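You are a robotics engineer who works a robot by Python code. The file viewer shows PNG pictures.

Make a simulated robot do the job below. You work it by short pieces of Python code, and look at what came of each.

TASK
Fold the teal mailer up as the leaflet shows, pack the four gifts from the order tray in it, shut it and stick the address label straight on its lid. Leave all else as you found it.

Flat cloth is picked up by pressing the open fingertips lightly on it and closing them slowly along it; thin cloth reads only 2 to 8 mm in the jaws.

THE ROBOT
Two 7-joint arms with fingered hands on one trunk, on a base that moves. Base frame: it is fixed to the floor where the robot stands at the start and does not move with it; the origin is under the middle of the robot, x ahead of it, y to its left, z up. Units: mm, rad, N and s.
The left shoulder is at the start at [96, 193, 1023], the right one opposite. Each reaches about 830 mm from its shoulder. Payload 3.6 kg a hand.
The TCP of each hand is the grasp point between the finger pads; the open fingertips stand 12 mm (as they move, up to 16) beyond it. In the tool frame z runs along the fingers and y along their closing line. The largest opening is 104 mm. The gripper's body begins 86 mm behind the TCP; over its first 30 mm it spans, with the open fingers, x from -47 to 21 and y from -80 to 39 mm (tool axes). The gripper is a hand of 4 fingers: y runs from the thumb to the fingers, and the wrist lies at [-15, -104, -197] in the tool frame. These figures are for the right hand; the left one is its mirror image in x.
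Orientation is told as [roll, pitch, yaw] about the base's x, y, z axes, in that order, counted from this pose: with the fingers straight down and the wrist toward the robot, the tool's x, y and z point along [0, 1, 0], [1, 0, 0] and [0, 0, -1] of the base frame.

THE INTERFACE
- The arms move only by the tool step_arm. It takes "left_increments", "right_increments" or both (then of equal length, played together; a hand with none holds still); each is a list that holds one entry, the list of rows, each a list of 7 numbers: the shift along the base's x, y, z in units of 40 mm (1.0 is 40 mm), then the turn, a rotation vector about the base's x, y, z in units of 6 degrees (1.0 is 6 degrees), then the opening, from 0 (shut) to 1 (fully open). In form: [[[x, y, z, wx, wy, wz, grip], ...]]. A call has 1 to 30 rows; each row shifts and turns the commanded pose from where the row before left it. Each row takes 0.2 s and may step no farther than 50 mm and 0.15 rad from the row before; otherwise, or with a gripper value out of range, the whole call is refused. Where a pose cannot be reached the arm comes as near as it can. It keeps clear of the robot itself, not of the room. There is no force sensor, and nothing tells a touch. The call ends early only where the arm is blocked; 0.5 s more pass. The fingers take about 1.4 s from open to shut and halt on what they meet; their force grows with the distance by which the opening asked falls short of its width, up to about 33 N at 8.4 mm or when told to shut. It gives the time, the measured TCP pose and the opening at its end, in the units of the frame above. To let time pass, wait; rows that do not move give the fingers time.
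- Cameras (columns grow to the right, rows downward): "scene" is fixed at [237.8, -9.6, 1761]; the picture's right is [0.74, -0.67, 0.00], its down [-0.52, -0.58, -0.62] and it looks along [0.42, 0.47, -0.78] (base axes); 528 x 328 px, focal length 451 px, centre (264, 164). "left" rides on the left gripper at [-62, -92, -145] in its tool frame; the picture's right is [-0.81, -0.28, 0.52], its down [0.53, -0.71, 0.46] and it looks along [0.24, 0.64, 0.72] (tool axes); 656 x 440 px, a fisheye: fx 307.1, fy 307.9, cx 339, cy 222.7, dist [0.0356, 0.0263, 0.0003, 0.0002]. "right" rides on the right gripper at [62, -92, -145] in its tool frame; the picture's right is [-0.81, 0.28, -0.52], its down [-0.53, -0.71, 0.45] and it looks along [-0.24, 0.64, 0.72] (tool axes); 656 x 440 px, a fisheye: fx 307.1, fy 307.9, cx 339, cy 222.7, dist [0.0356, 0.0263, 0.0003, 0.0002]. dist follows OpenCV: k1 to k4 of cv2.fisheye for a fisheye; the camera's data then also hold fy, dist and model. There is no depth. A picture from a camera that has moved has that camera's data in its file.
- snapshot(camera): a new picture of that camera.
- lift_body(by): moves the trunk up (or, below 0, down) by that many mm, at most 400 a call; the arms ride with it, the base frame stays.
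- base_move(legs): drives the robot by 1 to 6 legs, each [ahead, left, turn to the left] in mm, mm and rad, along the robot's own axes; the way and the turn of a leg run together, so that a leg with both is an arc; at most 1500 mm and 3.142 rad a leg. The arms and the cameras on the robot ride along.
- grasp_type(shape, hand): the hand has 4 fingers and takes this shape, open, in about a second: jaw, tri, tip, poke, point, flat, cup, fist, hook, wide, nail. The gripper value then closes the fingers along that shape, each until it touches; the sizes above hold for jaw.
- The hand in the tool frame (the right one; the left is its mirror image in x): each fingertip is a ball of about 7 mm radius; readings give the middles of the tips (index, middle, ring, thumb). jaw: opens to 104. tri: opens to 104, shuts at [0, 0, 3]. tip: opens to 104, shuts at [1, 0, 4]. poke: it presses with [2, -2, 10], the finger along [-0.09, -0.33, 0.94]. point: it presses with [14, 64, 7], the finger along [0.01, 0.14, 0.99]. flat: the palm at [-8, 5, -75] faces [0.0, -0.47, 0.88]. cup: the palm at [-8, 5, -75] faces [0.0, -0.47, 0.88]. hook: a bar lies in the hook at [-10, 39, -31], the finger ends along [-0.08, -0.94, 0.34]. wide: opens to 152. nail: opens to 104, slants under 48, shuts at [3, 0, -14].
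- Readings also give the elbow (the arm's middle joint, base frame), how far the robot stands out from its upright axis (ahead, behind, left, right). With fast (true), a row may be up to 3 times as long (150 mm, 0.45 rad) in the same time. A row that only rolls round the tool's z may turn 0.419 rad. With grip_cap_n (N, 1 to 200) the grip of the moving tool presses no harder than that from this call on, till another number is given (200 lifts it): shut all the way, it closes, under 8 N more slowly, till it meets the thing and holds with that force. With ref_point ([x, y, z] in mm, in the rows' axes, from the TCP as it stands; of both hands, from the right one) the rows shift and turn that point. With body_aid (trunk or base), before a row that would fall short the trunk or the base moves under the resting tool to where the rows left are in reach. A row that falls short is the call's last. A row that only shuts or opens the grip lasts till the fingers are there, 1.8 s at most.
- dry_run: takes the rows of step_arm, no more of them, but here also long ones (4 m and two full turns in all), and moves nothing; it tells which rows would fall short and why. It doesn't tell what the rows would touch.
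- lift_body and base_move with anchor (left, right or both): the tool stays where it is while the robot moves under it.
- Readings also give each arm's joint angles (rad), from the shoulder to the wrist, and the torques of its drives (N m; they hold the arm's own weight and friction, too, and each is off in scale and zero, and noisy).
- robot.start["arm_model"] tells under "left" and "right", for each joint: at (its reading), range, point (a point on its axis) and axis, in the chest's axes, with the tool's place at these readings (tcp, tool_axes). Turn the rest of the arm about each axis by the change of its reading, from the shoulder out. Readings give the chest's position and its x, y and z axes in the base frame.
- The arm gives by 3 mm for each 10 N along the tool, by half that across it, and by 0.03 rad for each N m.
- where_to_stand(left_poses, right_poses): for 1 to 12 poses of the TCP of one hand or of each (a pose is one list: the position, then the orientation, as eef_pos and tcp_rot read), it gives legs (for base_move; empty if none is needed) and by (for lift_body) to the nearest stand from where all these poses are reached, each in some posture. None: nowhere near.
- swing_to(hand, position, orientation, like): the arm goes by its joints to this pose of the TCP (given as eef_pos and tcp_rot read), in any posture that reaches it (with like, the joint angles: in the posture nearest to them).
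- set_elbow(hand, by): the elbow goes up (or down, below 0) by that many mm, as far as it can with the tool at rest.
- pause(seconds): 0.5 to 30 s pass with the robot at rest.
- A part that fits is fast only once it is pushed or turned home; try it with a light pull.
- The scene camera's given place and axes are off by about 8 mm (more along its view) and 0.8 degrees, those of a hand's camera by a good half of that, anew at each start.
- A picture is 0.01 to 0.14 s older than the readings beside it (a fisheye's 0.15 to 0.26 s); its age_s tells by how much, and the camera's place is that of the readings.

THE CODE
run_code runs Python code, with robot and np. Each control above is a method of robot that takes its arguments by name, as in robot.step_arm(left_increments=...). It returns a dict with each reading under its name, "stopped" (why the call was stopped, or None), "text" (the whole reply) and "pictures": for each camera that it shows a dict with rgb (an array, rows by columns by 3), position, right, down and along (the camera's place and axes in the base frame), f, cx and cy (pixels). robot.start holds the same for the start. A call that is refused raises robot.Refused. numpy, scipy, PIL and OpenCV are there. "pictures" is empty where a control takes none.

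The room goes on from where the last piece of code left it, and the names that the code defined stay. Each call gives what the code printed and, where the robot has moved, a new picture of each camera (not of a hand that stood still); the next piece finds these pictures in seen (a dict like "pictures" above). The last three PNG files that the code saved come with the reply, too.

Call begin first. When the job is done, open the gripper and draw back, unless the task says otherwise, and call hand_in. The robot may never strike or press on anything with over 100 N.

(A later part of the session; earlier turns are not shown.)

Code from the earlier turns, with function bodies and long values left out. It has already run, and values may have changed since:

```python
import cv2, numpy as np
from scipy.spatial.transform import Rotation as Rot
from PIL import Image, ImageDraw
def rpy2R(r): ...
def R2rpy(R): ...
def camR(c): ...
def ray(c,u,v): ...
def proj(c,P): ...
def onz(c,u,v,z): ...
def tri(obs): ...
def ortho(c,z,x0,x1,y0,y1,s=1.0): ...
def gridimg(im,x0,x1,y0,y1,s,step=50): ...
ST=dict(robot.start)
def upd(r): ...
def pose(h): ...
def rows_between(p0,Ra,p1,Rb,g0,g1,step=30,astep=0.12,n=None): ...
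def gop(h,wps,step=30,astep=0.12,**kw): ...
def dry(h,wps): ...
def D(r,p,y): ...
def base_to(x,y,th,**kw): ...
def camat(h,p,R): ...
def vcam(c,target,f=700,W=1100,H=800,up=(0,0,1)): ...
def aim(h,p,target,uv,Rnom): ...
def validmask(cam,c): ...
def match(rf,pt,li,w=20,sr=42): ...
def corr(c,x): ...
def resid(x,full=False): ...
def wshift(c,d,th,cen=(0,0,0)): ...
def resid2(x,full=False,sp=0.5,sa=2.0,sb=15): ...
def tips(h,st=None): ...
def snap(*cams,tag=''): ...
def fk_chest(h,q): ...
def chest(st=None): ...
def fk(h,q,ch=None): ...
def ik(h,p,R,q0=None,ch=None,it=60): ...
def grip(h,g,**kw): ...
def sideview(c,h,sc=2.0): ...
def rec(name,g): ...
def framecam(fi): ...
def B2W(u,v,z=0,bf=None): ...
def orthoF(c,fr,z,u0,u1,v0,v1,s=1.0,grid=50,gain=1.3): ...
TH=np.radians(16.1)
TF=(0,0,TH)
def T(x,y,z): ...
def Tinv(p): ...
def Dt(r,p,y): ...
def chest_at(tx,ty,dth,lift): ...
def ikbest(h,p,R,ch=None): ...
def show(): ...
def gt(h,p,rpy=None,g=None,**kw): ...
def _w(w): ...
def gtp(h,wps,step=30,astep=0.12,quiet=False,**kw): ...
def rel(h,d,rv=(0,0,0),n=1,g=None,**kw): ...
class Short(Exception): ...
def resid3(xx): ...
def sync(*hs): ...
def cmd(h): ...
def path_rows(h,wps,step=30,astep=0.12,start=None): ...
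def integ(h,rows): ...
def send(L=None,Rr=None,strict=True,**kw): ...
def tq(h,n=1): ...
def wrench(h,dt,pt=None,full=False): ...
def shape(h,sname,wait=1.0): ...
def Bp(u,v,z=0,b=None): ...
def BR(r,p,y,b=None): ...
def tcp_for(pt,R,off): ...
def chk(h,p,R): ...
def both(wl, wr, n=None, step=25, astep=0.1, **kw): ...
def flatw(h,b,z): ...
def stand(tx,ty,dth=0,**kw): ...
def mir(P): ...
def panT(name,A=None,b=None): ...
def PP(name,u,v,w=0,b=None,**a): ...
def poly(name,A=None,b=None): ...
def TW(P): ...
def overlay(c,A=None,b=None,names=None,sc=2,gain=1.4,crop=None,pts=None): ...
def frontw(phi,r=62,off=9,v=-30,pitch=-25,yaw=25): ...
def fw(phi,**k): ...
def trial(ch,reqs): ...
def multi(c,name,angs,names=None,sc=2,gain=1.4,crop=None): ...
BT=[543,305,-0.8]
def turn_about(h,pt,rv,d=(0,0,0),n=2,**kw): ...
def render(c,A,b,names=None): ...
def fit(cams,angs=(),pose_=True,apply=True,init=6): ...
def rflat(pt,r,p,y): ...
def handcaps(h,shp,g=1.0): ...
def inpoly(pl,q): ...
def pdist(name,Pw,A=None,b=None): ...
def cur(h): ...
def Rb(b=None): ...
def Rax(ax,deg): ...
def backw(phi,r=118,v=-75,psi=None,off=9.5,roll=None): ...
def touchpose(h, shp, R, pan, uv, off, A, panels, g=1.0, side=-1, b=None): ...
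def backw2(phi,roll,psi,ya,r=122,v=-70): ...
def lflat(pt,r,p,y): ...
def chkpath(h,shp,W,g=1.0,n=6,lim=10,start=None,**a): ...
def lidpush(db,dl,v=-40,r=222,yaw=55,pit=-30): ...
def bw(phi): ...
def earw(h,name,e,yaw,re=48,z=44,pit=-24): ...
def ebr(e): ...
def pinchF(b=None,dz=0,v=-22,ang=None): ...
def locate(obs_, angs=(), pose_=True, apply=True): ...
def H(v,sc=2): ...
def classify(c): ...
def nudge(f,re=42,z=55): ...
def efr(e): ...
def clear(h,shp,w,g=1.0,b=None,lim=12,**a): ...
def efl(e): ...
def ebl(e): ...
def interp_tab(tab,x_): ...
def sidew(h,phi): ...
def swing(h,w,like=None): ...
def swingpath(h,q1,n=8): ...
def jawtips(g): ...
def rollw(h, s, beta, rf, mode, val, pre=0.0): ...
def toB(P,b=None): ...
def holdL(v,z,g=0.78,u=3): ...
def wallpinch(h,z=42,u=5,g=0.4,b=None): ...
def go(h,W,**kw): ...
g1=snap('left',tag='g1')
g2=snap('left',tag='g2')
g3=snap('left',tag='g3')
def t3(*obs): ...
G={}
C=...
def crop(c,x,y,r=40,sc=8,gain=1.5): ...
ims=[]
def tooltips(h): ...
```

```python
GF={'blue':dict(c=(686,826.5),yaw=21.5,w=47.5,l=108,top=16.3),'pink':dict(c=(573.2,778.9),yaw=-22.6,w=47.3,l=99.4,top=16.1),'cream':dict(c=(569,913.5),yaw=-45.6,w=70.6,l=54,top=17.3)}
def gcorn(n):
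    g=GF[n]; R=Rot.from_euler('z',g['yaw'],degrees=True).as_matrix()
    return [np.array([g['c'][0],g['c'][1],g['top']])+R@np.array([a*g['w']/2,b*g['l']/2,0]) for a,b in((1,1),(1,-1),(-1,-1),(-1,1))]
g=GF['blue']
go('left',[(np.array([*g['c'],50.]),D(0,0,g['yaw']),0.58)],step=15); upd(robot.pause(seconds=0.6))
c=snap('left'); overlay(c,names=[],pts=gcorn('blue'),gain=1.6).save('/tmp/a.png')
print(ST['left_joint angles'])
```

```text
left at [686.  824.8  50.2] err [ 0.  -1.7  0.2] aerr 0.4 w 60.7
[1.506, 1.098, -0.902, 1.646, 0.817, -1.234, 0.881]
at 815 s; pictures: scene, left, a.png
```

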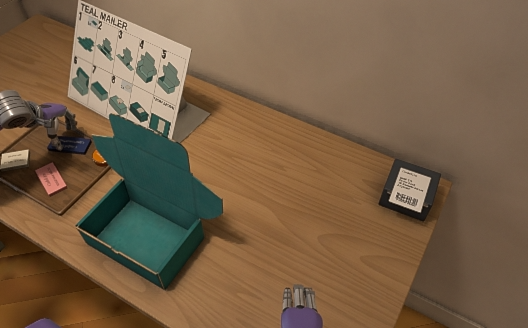

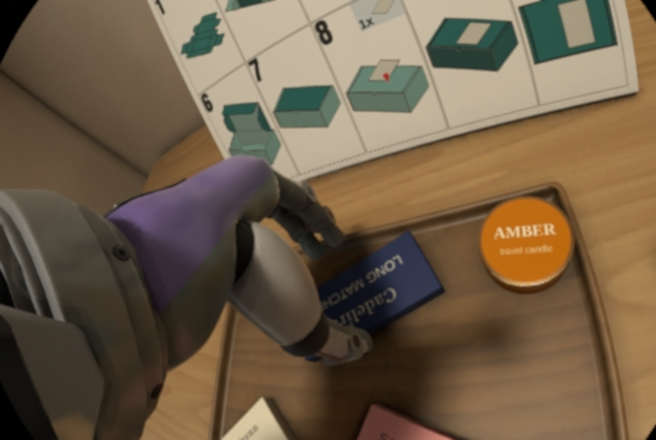

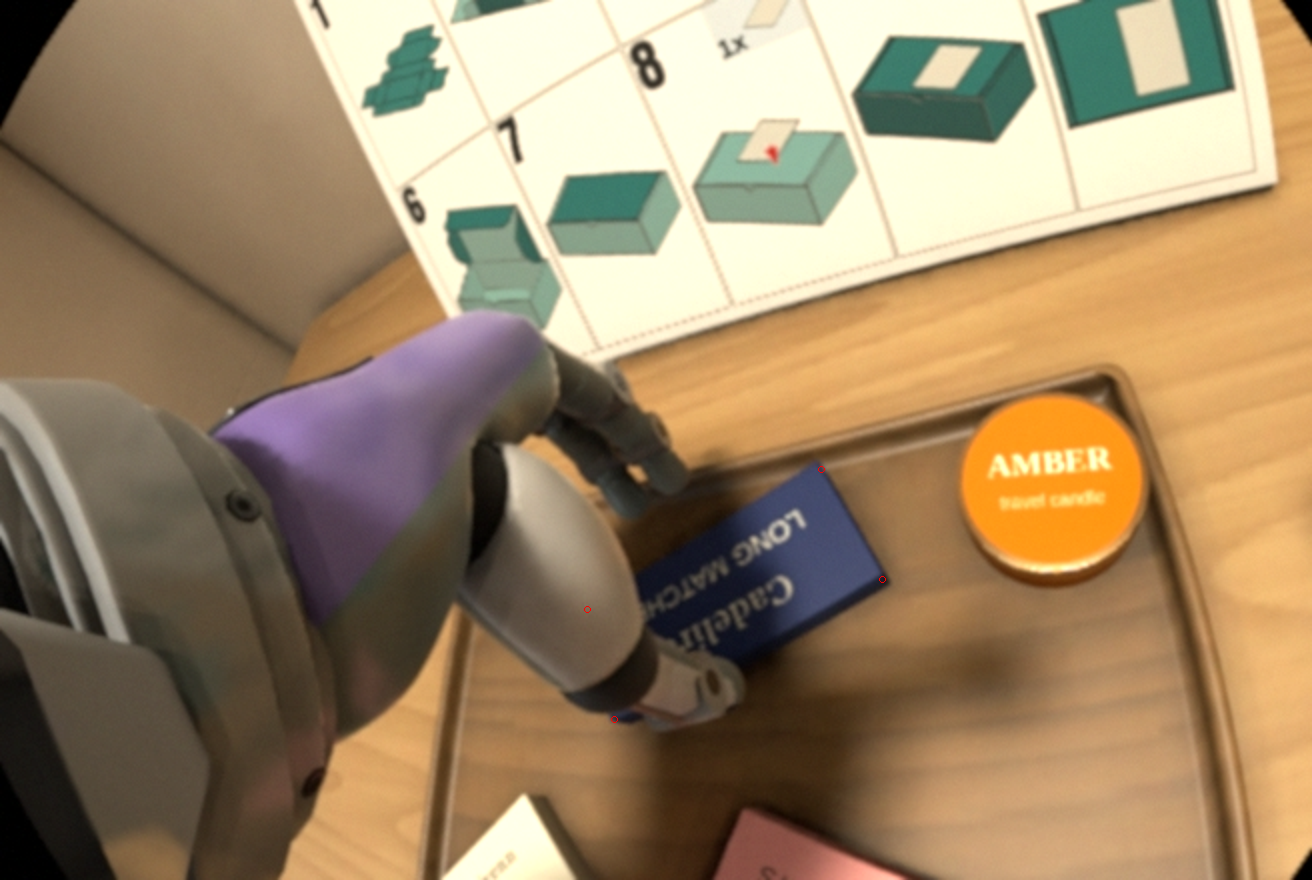

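```python
for z in (24,20,17,15):
    gt('left',np.array([g['c'][0],g['c'][1]+1,z]),D(0,0,g['yaw']),step=5,quiet=True); upd(robot.pause(seconds=0.5))
    print(z,cur('left')[0].round(1),Tinv(tips('left'))[[0,1,3]].round(1).tolist())
c=snap('left'); overlay(c,names=[],pts=gcorn('blue'),gain=1.8,sc=3,crop=(250,150,550,400)).save('/tmp/a.png')
```

```text
24 [686.  824.7  24.3] [[724.6, 829.8, 20.3], [716.6, 847.4, 20.8], [649.8, 810.7, 21.6]]
20 [682.8 826.1  21.4] [[721.4, 831.2, 17.4], [713.4, 848.8, 17.9], [646.6, 812.1, 18.7]]
17 [685.9 826.1  18.8] [[724.5, 831.2, 14.8], [716.5, 848.8, 15.3], [649.7, 812.1, 16.1]]
15 [686.  826.3  18.8] [[724.7, 831.4, 14.9], [717.5, 847.7, 15.3], [649.9, 812.2, 16.0]]
at 823 s; pictures: scene, left, a.png
```

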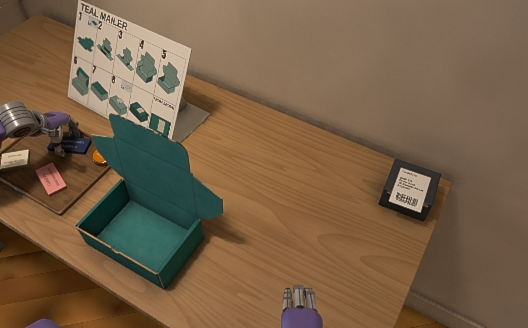

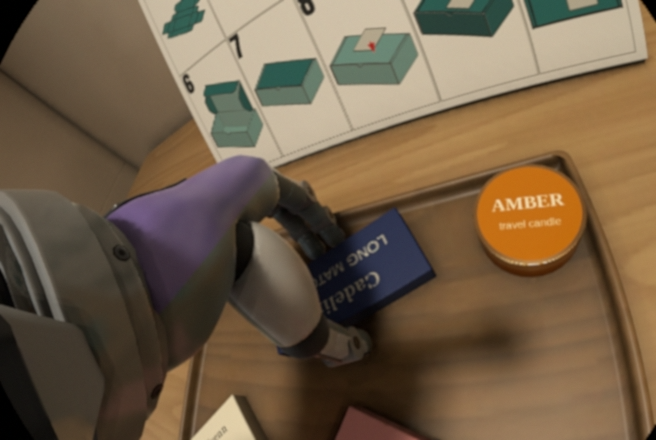

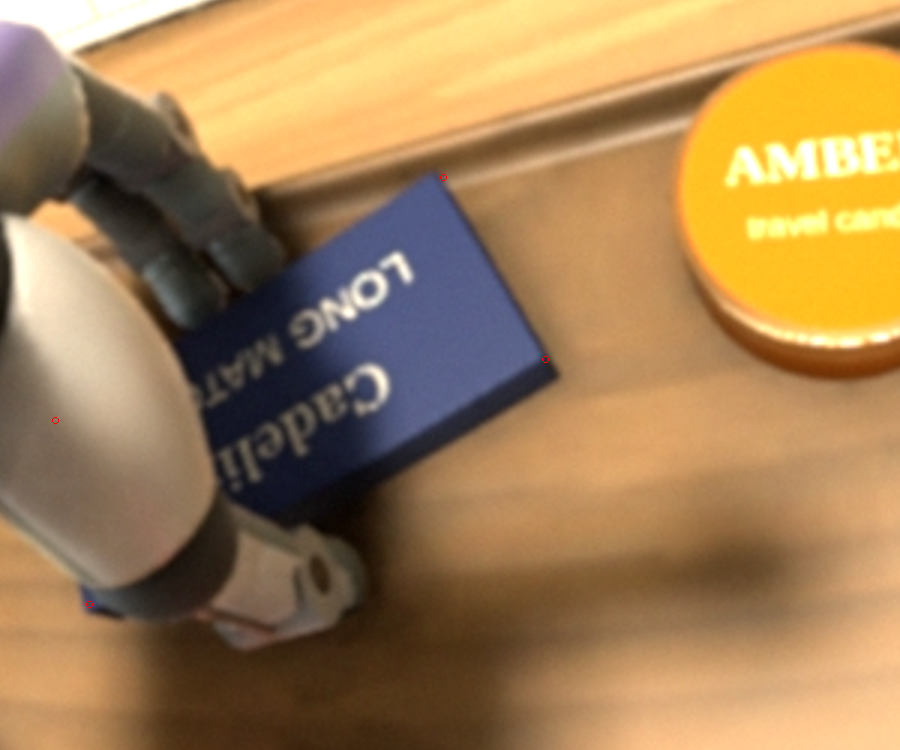

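```python
gt('left',np.array([g['c'][0]-1,g['c'][1]+1,16]),D(0,-1.5,g['yaw']),step=5,quiet=True); upd(robot.pause(seconds=0.5))
print(cur('left')[0].round(1),Tinv(tips('left'))[[0,1,3]].round(1).tolist())
grip('left',0.3,grip_cap_n=10); upd(robot.pause(seconds=0.8))
print(ST['left_width'],cur('left')[0].round(1),Tinv(tips('left'))[[0,1,3]].round(1).tolist())
gt('left',np.array([g['c'][0]-1,g['c'][1]+1,40]),D(0,-1.5,g['yaw']),step=5); upd(robot.pause(seconds=0.5))
print(ST['left_width'],tooltips('left').tolist())
c=snap('left'); overlay(c,names=[],gain=1.8,sc=3,crop=(250,150,550,400)).save('/tmp/a.png')
```

```text
[685.1 826.3  19.5] [[723.8, 831.5, 16.5], [717.0, 848.5, 16.0], [650.7, 812.4, 16.0]]
43.7 [683.5 826.1  17.7] [[712.2, 828.4, 14.5], [705.3, 843.3, 14.3], [652.3, 813.6, 14.1]]
left at [684.  827.   41.7] err [-1.  -0.5  1.7] aerr 0.3 w 43.5
43.5 [[-8.4, 27.5, 3.9], [8.0, 26.5, 4.0], [25.3, -5.7, -64.7], [-0.1, -33.7, 2.8]]
at 831 s; pictures: scene, left, a.png
```

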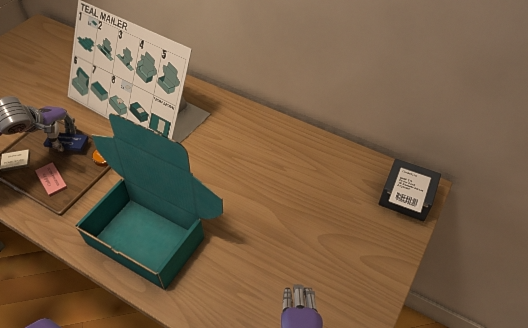

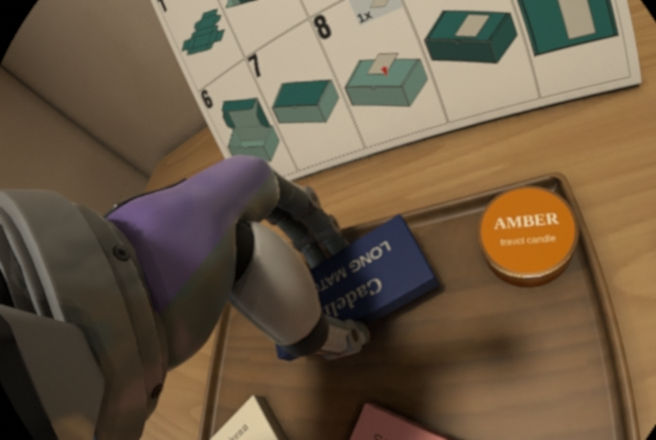

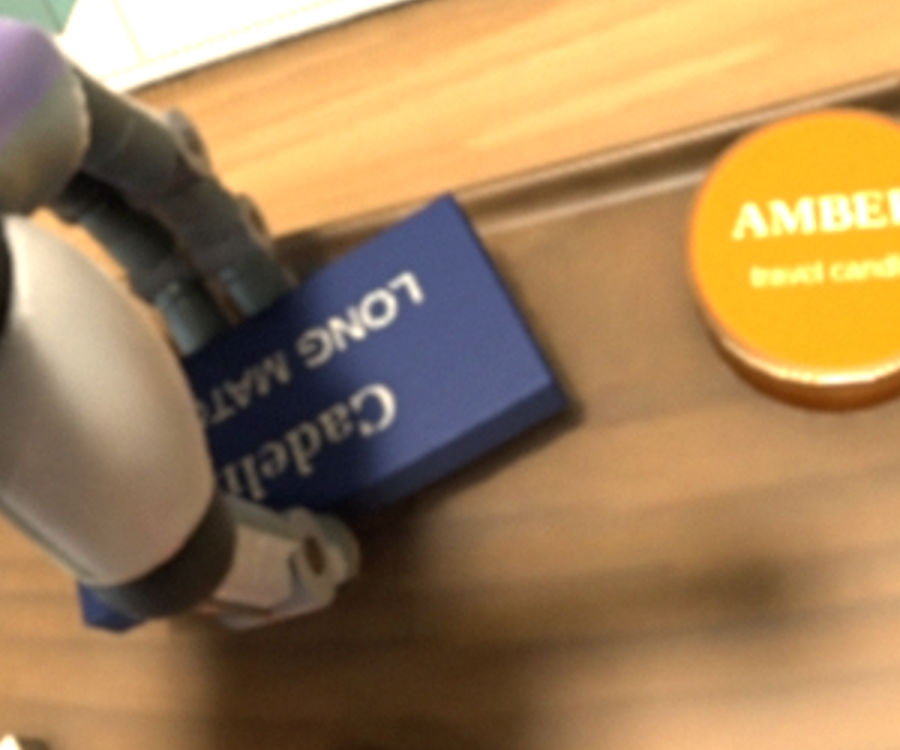

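```python
Rp_=lambda yaw=0: D(0,-1.5,yaw)
Wc=[(np.array([680,827,120.]),Rp_(21.5)),(np.array([550,740,125.]),Rp_(0)),(Bp(0,100,125),Rp_(BT[2])),(Bp(6,-36,125),Rp_(BT[2])),(Bp(6,-36,40),Rp_(BT[2]))]
chkpath('left','jaw',Wc,0.45,lim=20)
go('left',Wc,step=18,astep=0.08); upd(robot.pause(seconds=0.5))
c=snap('left'); overlay(c,names=['base','front','back','iR'],gain=1.6).save('/tmp/a.png')
print(ST['left_width'],ST['left_joint angles'])
```

```text
seg 0 {'tray': '9 middle'}
  seg 4 {'lid': '16 index', 'back': '15 index'}
left at [564.3 408.2  39.2] err [-1.9 -1.8 -0.8] aerr 0.4 w 43.3
43.3 [1.864, 0.361, -1.538, 2.056, 0.627, -1.691, 1.627]
at 842 s; pictures: scene, left, a.png
```

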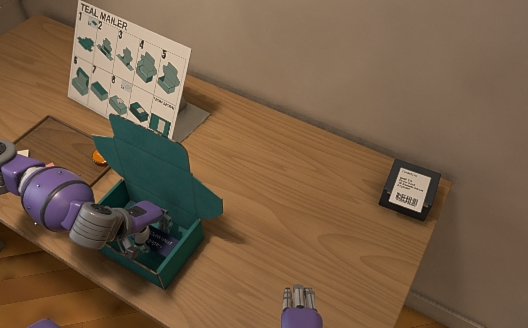

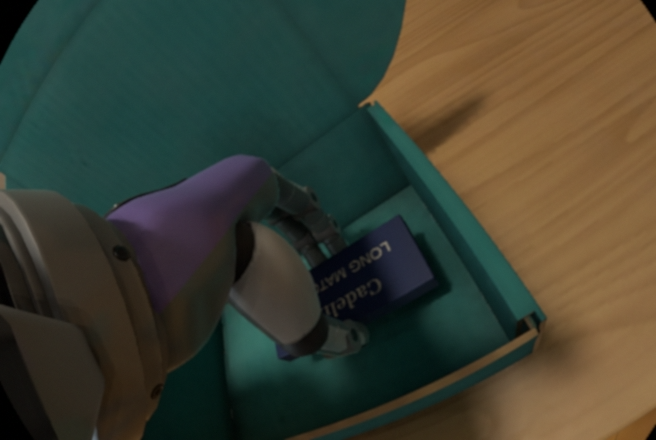

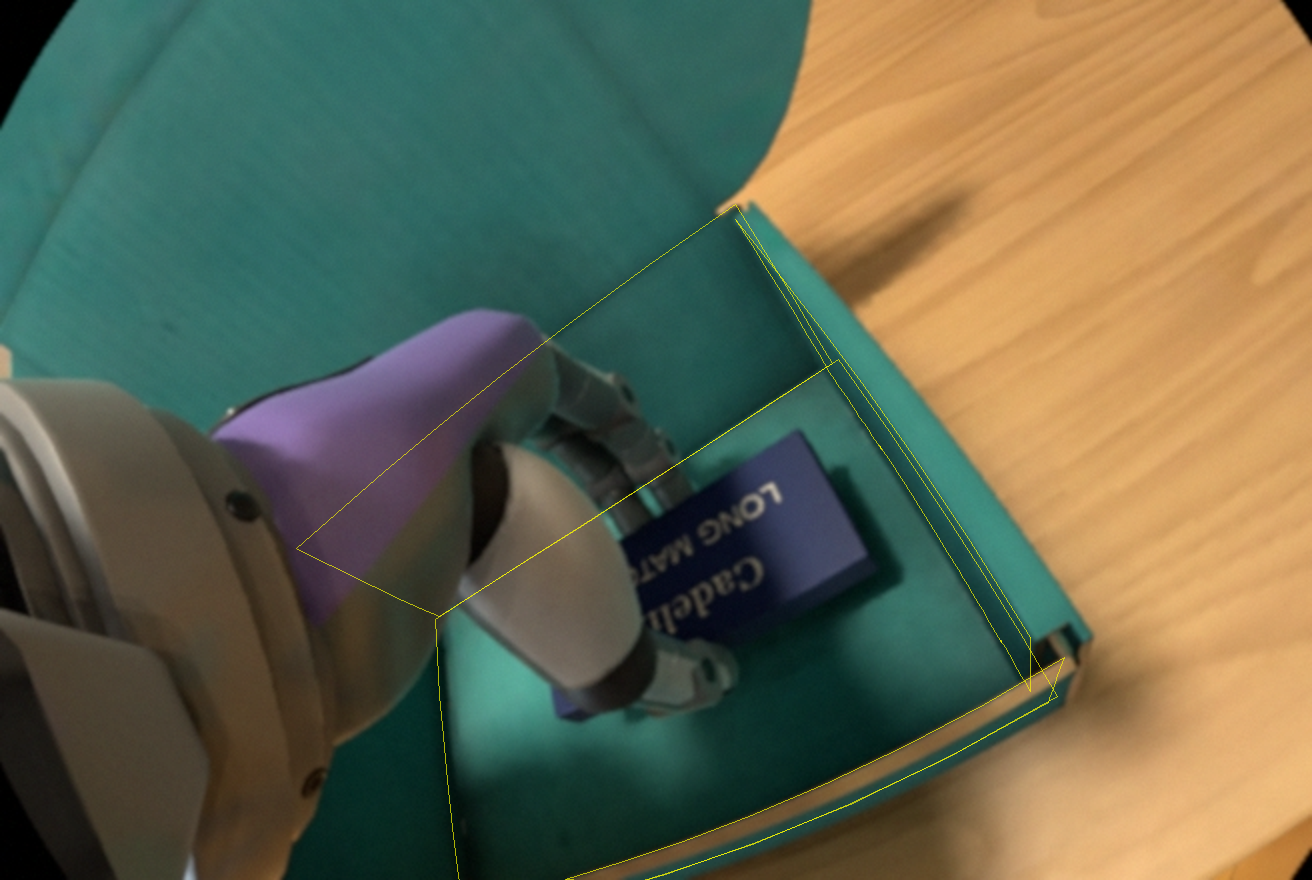

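```python
gt('left',Bp(9,-33,13.5),Rp_(BT[2]),step=4); upd(robot.pause(seconds=0.5)); print(toB(cur('left')[0]))
grip('left',0.58); upd(robot.pause(seconds=0.5))
gt('left',Bp(9,-33,60),Rp_(BT[2]),step=8); upd(robot.pause(seconds=0.5))
c=snap('left',tag='blue placed'); overlay(c,names=['base'],gain=1.8).save('/tmp/a.png')
orthoF(c,(*T(BT[0],BT[1],0)[:2],TH+np.radians(BT[2])),13,-80,80,-125,125,4,grid=20,gain=2.0).save('/tmp/b.png')
g=GF['pink']
Wc=[(Bp(4,-33,125),Rp_(BT[2])),(Bp(0,100,125),Rp_(BT[2])),(np.array([555,740,125.]),Rp_(-10)),(np.array([*g['c'],50.]),Rp_(g['yaw']))]
chkpath('left','jaw',Wc,0.58,lim=14)
go('left',Wc,step=25); upd(robot.pause(seconds=0.5))
c=snap('left'); overlay(c,names=[],pts=gcorn('pink'),gain=1.4).save('/tmp/c.png')
```

```text
left at [568.5 410.4  15.2] err [-0.7 -2.6  1.7] aerr 0.5 w 43.7
[  8.3 -35.9  15. ]
left at [568.  410.2  60.3] err [-1.2 -2.9  0.3] aerr 0.4 w 60.5
  seg 0 {'lid': '12 middle'}
  seg 3 {'tray': '4 index'}
left at [571.9 777.2  50.7] err [-1.3 -1.7  0.7] aerr 0.3 w 60.5
at 857 s; pictures: scene, left, a.png, b.png, c.png
```

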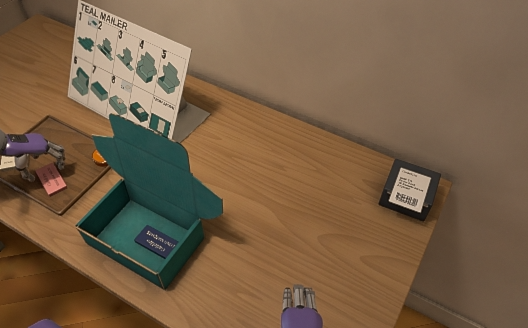

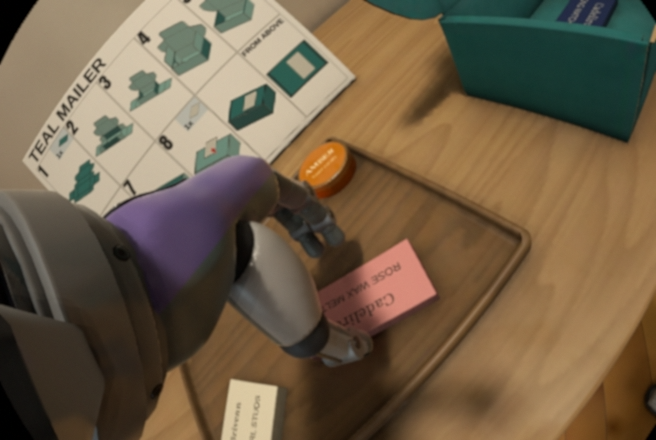

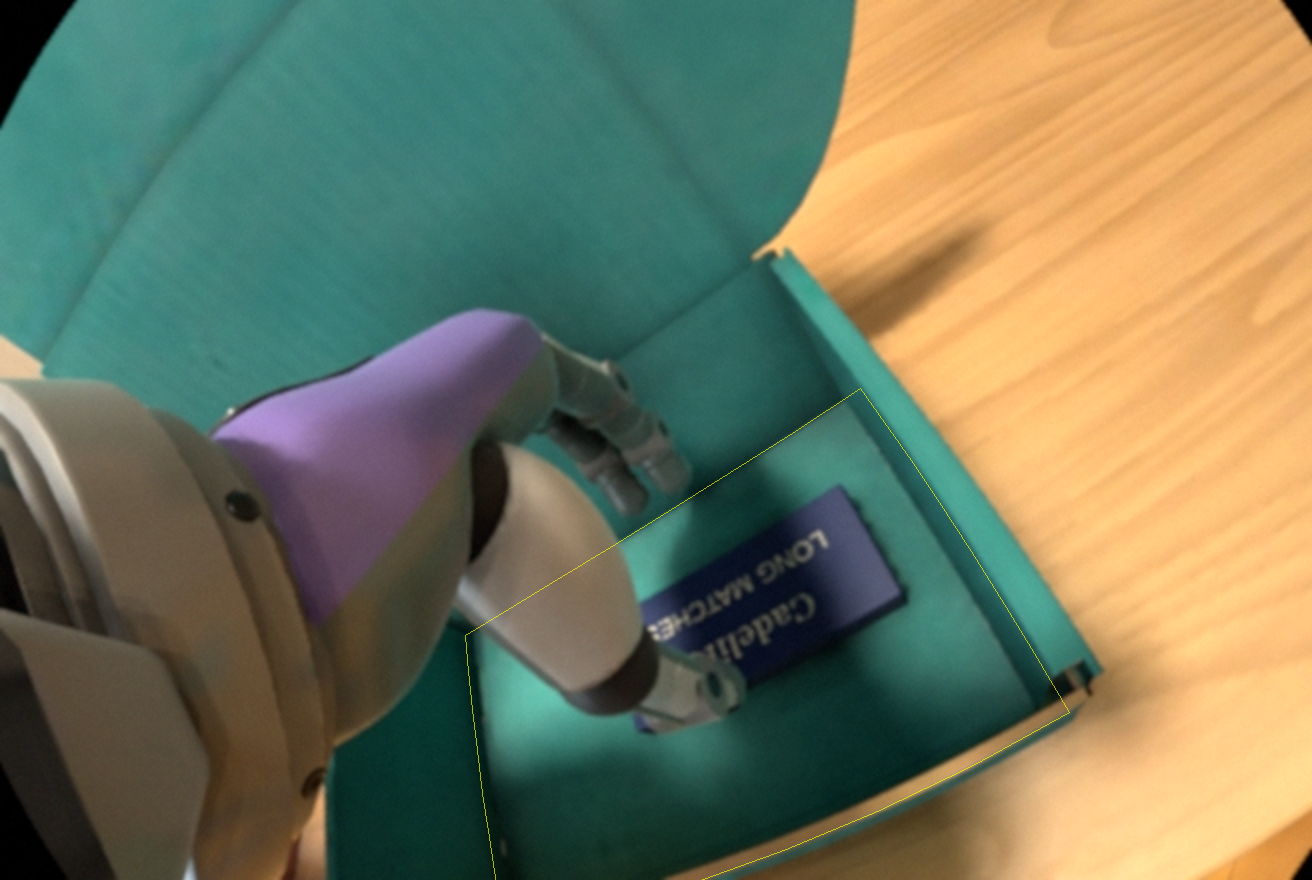

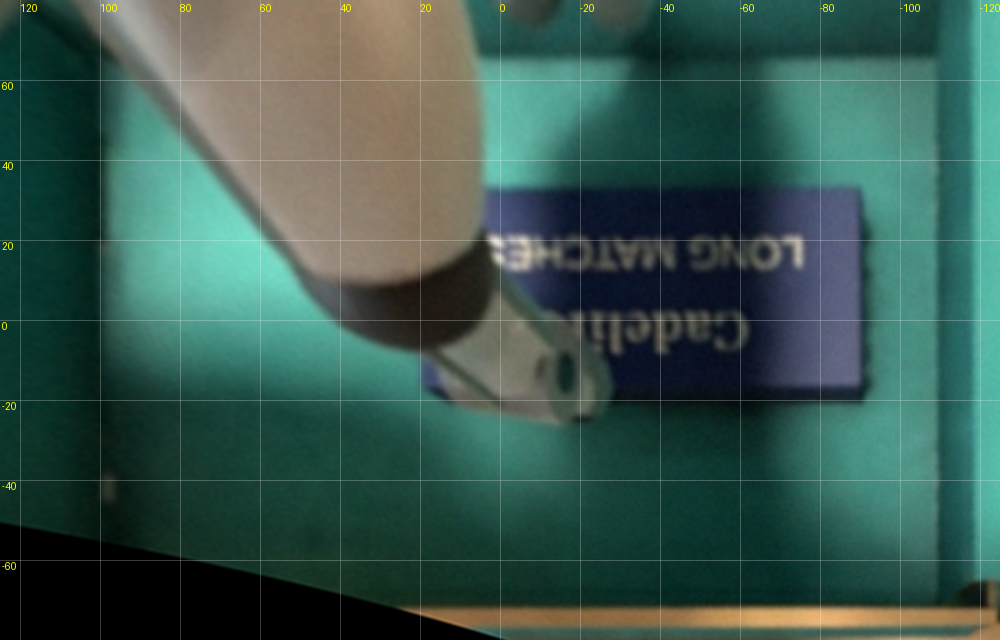

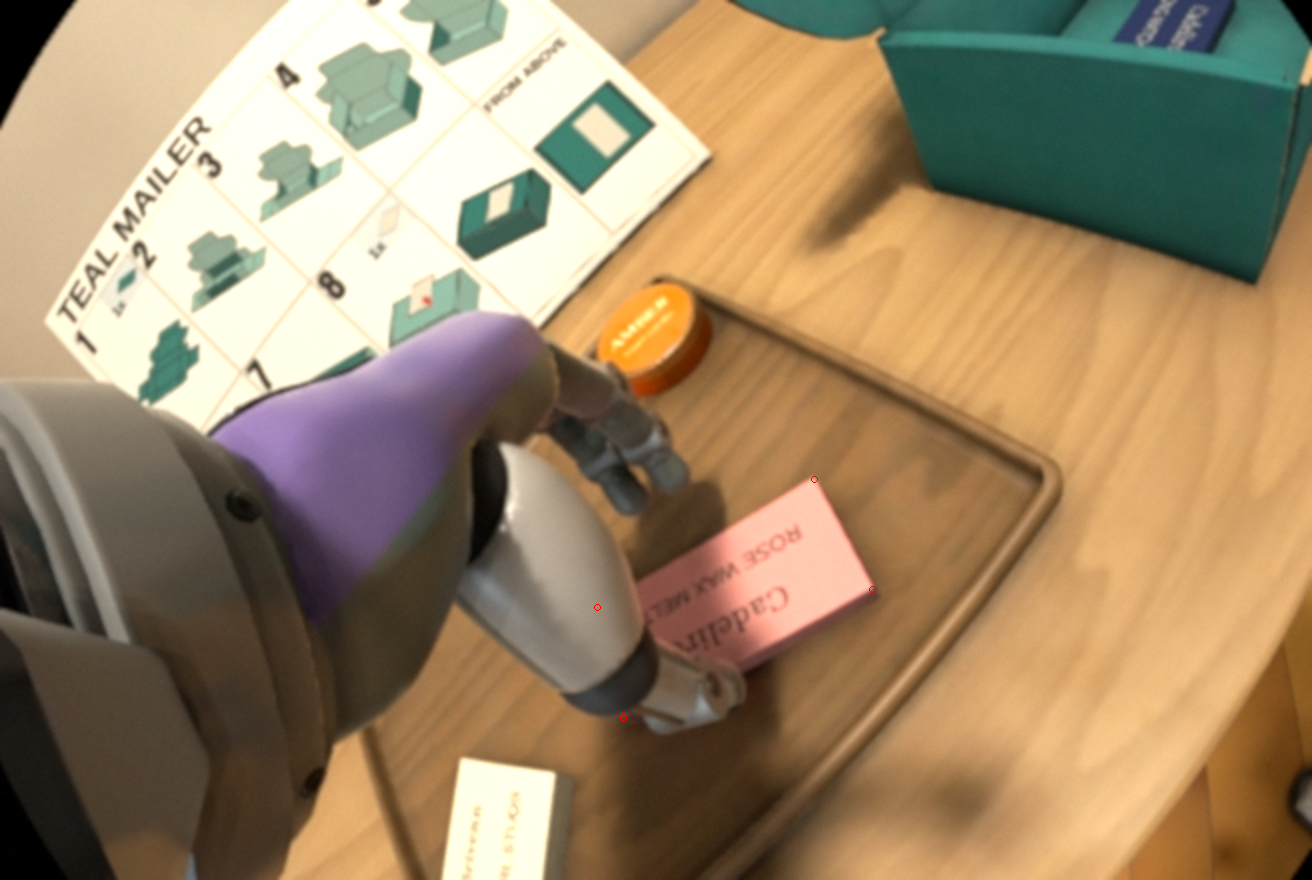

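```python
def pick(n,zc=16,gc=None,cap=10,dxy=(1,1.5)):
    g=GF[n]; P=np.array(g['c'])+dxy
    gt('left',np.array([*P,24]),Rp_(g['yaw']),step=8,quiet=True)
    gt('left',np.array([*P,zc]),Rp_(g['yaw']),step=3,quiet=True); upd(robot.pause(seconds=0.5))
    print(cur('left')[0].round(1),Tinv(tips('left'))[[0,1,3]].round(1).tolist())
    grip('left',gc or (g['w']-17)/104,grip_cap_n=cap); upd(robot.pause(seconds=0.8))
    print(ST['left_width'],cur('left')[0].round(1),Tinv(tips('left'))[[0,1,3]].round(1).tolist())
    gt('left',np.array([*P,42]),Rp_(g['yaw']),step=5); upd(robot.pause(seconds=0.5))
    print(ST['left_width'],tooltips('left').tolist())
    c=snap('left'); overlay(c,names=[],gain=1.6,sc=3,crop=(250,150,550,400)).save('/tmp/a.png')
pick('pink')
```

```text
[574.2 778.2  18.6] [[604.6, 755.9, 14.8], [610.8, 771.2, 15.7], [539.4, 792.1, 14.8]]
41.0 [574.2 778.6  18.6] [[593.6, 760.3, 15.2], [600.6, 776.9, 15.2], [543.5, 791.6, 15.2]]
left at [573.7 778.8  40.7] err [-0.5 -1.6 -1.3] aerr 0.3 w 41.0
41.1 [[-9.5, 24.8, 3.9], [9.3, 25.6, 3.9], [24.7, -4.4, -65.5], [2.0, -31.4, 3.6]]
at 866 s; pictures: scene, left, a.png
```

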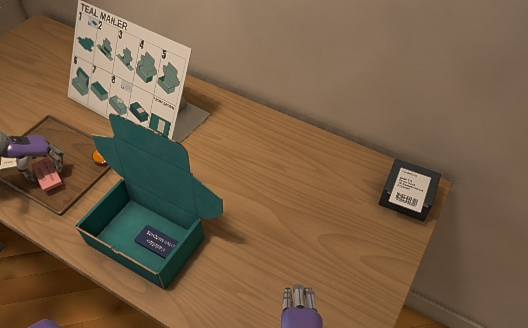

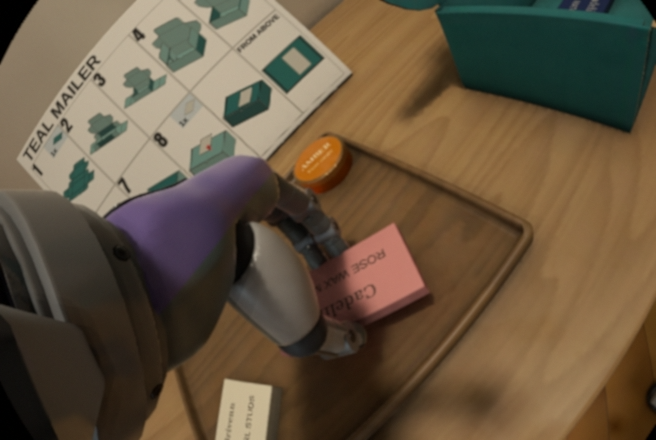

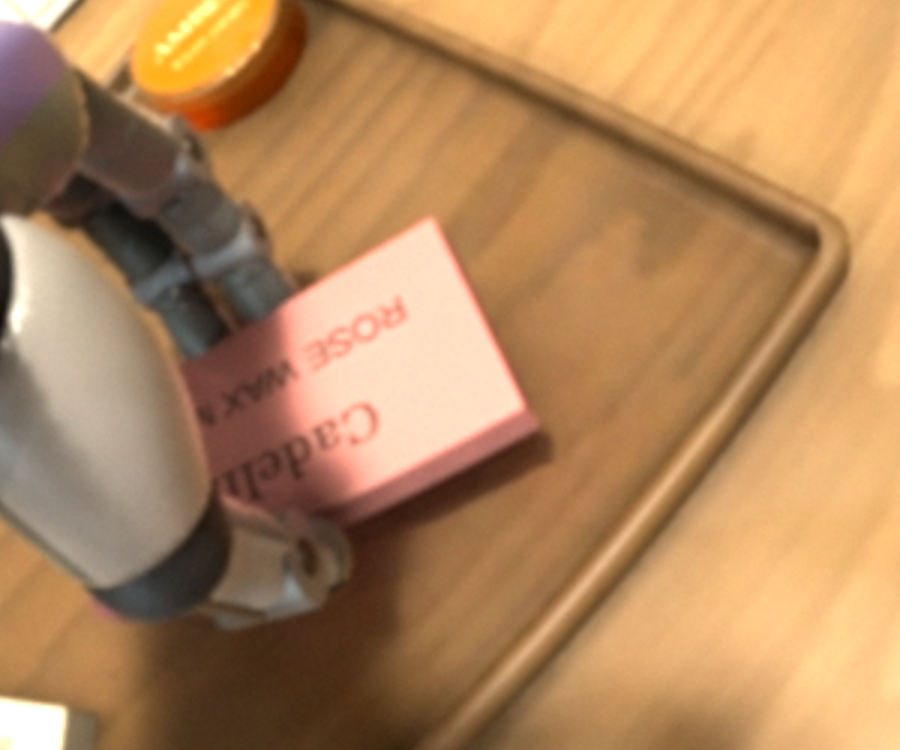

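```python
def carry(P0,u,v,z,yaw0):
    Wc=[(np.array([min(P0[0],680),P0[1],120.]),Rp_(yaw0)),(np.array([550,740,125.]),Rp_(0)),(Bp(0,100,125),Rp_(BT[2])),(Bp(min(u,6),v,125),Rp_(BT[2])),(Bp(u,v,z+18),Rp_(BT[2]))]
    go('left',Wc,step=18,astep=0.08); print('w',ST['left_width'])
    gt('left',Bp(u,v,z),Rp_(BT[2]),step=4); upd(robot.pause(seconds=0.5)); print(toB(cur('left')[0]))
    c=snap('left'); overlay(c,names=['base'],gain=1.8).save('/tmp/a.png')
carry(GF['pink']['c'],10,-33,24,GF['pink']['yaw'])
```

```text
left at [570.8 412.3  41. ] err [ 0.6 -0.8 -1. ] aerr 0.1 w 41.6
w 41.6
left at [571.  410.5  26.9] err [ 0.8 -2.5  2.9] aerr 0.3 w 42.1
[ 10.6 -35.3  26.9]
at 878 s; pictures: scene, left, a.png
```

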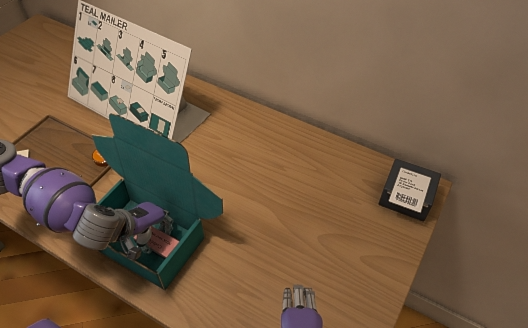

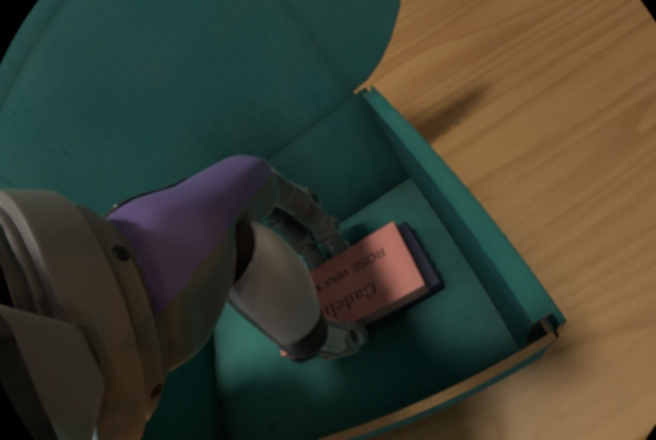

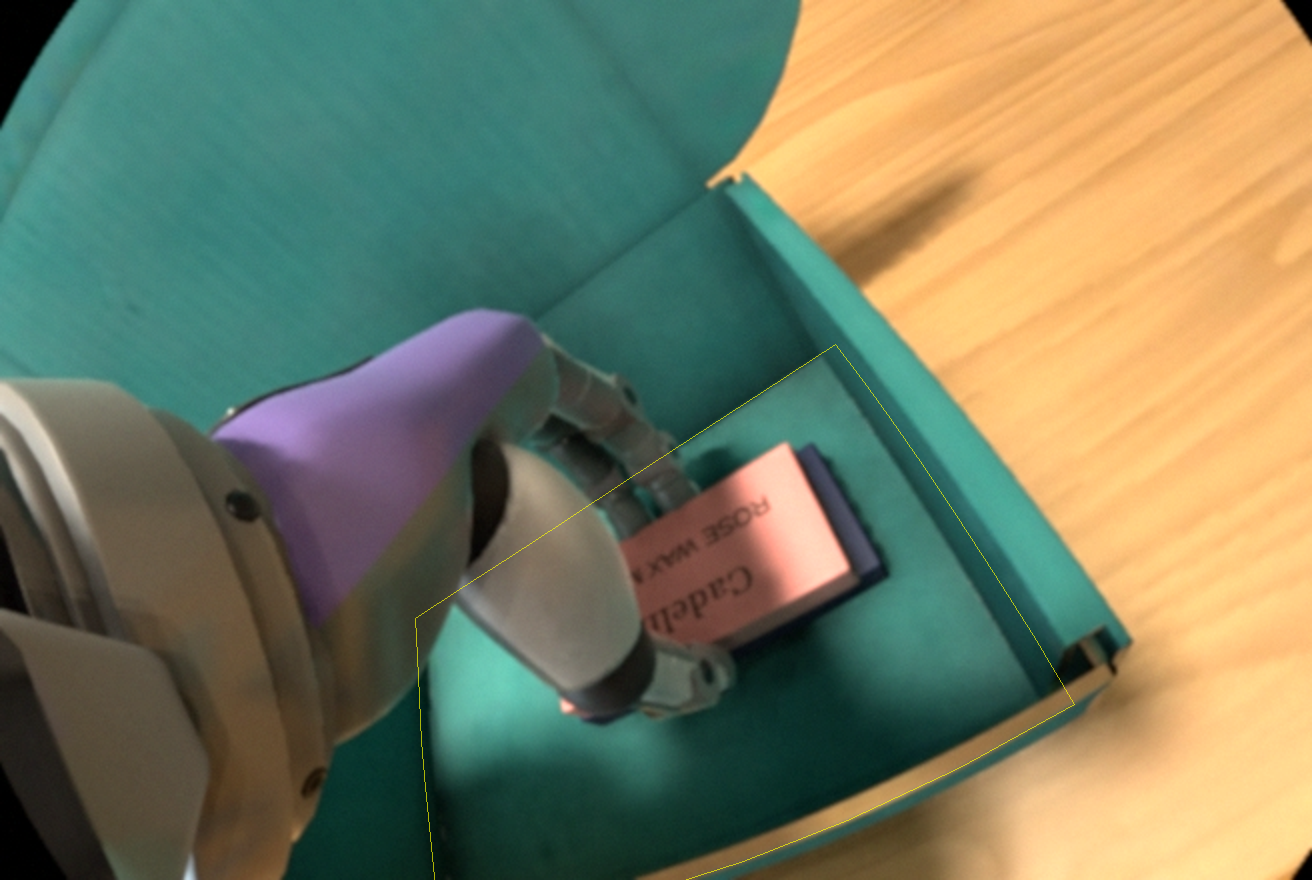

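```python
grip('left',0.58); upd(robot.pause(seconds=0.5))
gt('left',Bp(8,-33,60),Rp_(BT[2]),step=8)
g=GF['cream']
Wc=[(Bp(4,-33,125),Rp_(BT[2])),(Bp(0,100,125),Rp_(BT[2])),(np.array([555,760,125.]),Rp_(-15),0.8),(np.array([*g['c'],50.]),Rp_(g['yaw']))]
go('left',Wc,step=25); upd(robot.pause(seconds=0.5))
c=snap('left'); overlay(c,names=[],pts=gcorn('cream'),gain=1.2).save('/tmp/c.png')
```

```text
left at [570.2 411.2  61.3] err [ 1.9 -1.9  1.3] aerr 0.2 w 61.7
left at [567.9 913.9  49.8] err [-1.1  0.4 -0.2] aerr 0.2 w 85.1
at 890 s; pictures: scene, left, c.png
```

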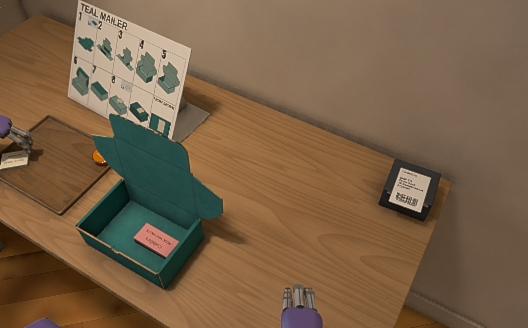

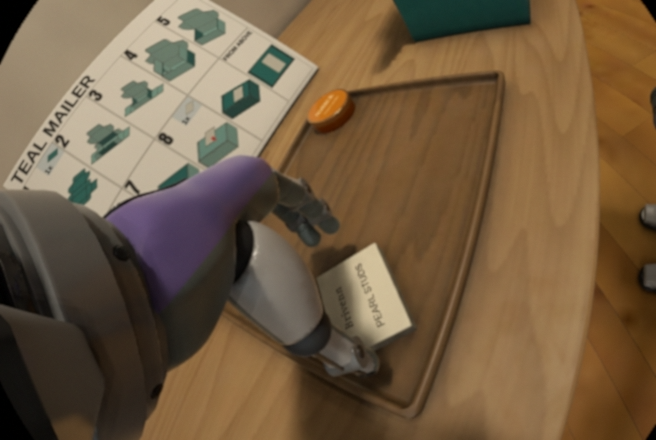

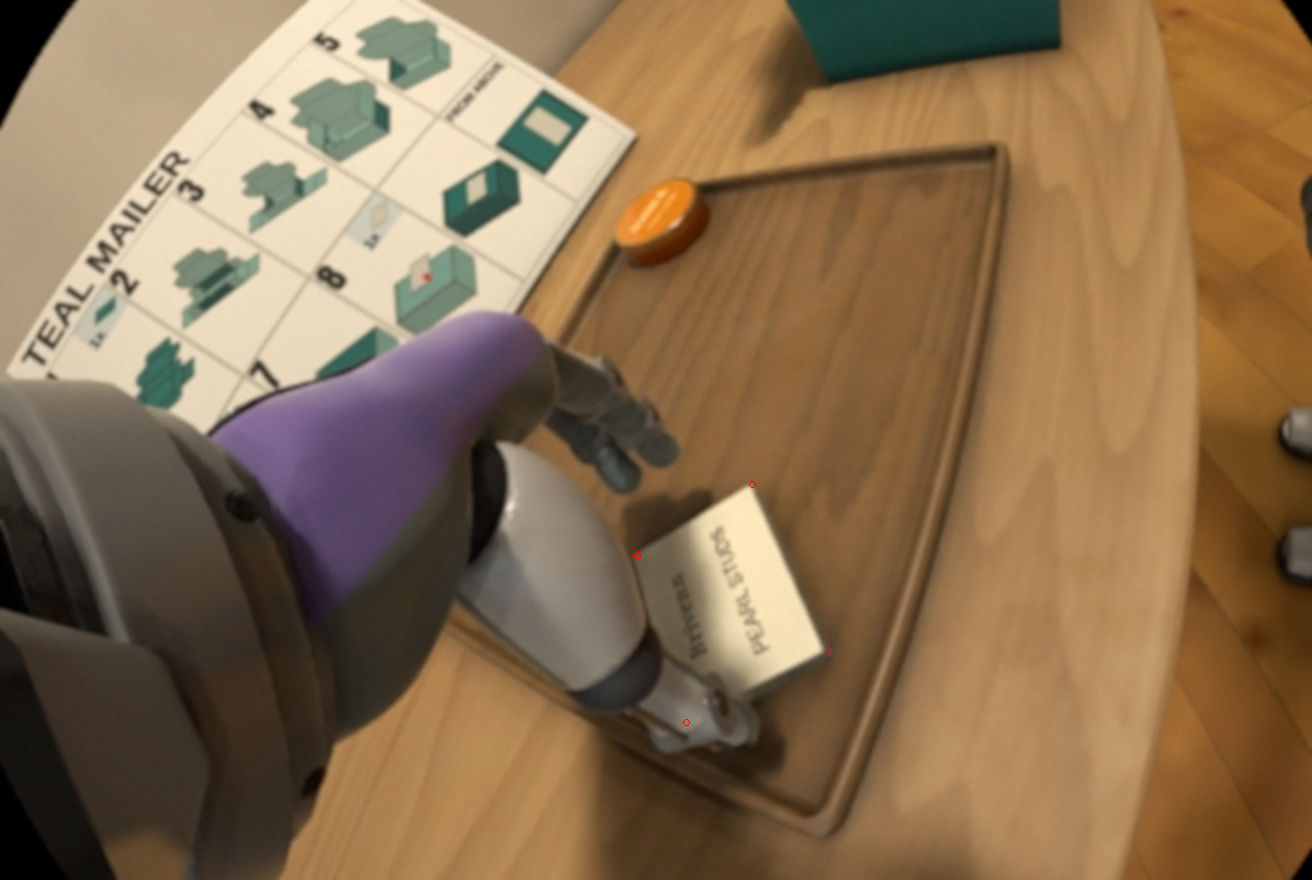

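```python
pick('cream',dxy=(1.5,0))
```

```text
[570.9 912.4  17.3] [[598.9, 870.5, 14.5], [611.8, 884.4, 14.3], [536.1, 947.7, 15.2]]
63.5 [570.5 912.3  17.6] [[591.3, 879.3, 14.2], [602.4, 890.4, 14.7], [541.0, 942.4, 13.3]]
left at [572.3 912.7  42.1] err [ 1.8 -0.8  0.1] aerr 0.2 w 63.3
63.3 [[-9.2, 38.9, 3.7], [7.4, 37.9, 3.6], [25.3, -4.1, -65.8], [0.2, -41.2, 3.4]]
at 899 s; pictures: scene, left, a.png
```

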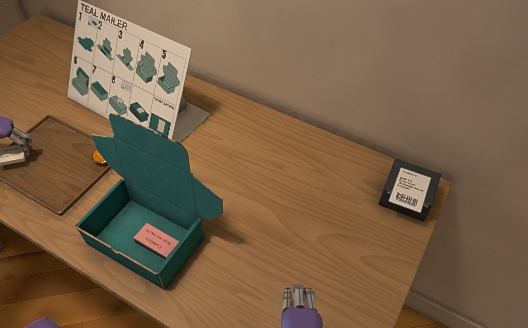

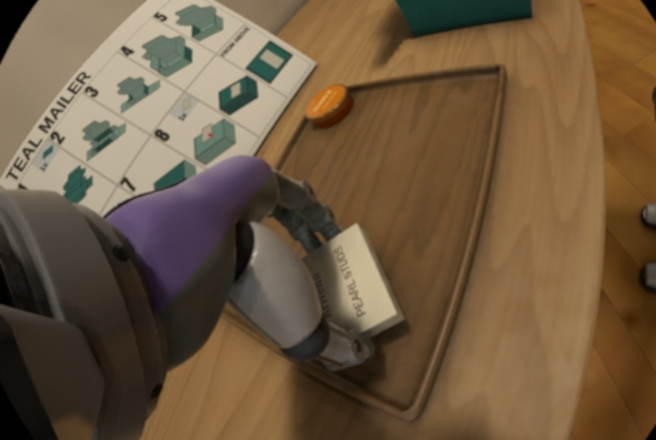

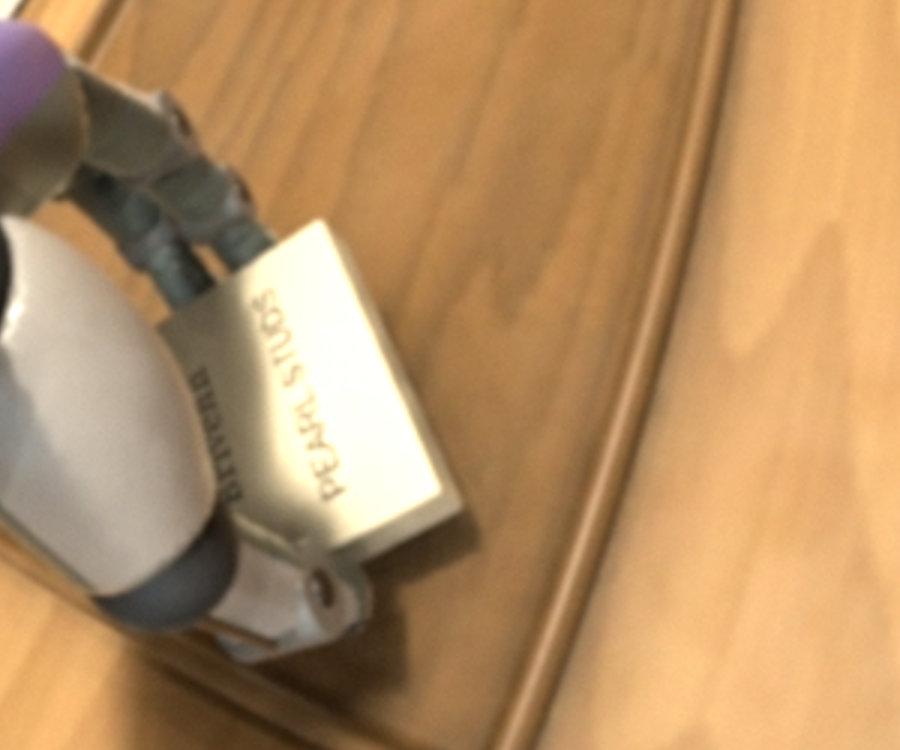

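```python
carry(GF['cream']['c'],4,58,13.5,-35)
```

```text
left at [563.5 500.8  30.5] err [-0.1 -3.2 -1. ] aerr 0.1 w 63.3
w 63.3
left at [564.7 502.8  15.1] err [ 1.2 -1.2  1.6] aerr 0.4 w 63.5
[ 5.2 56.8 15. ]
at 911 s; pictures: scene, left, a.png
```

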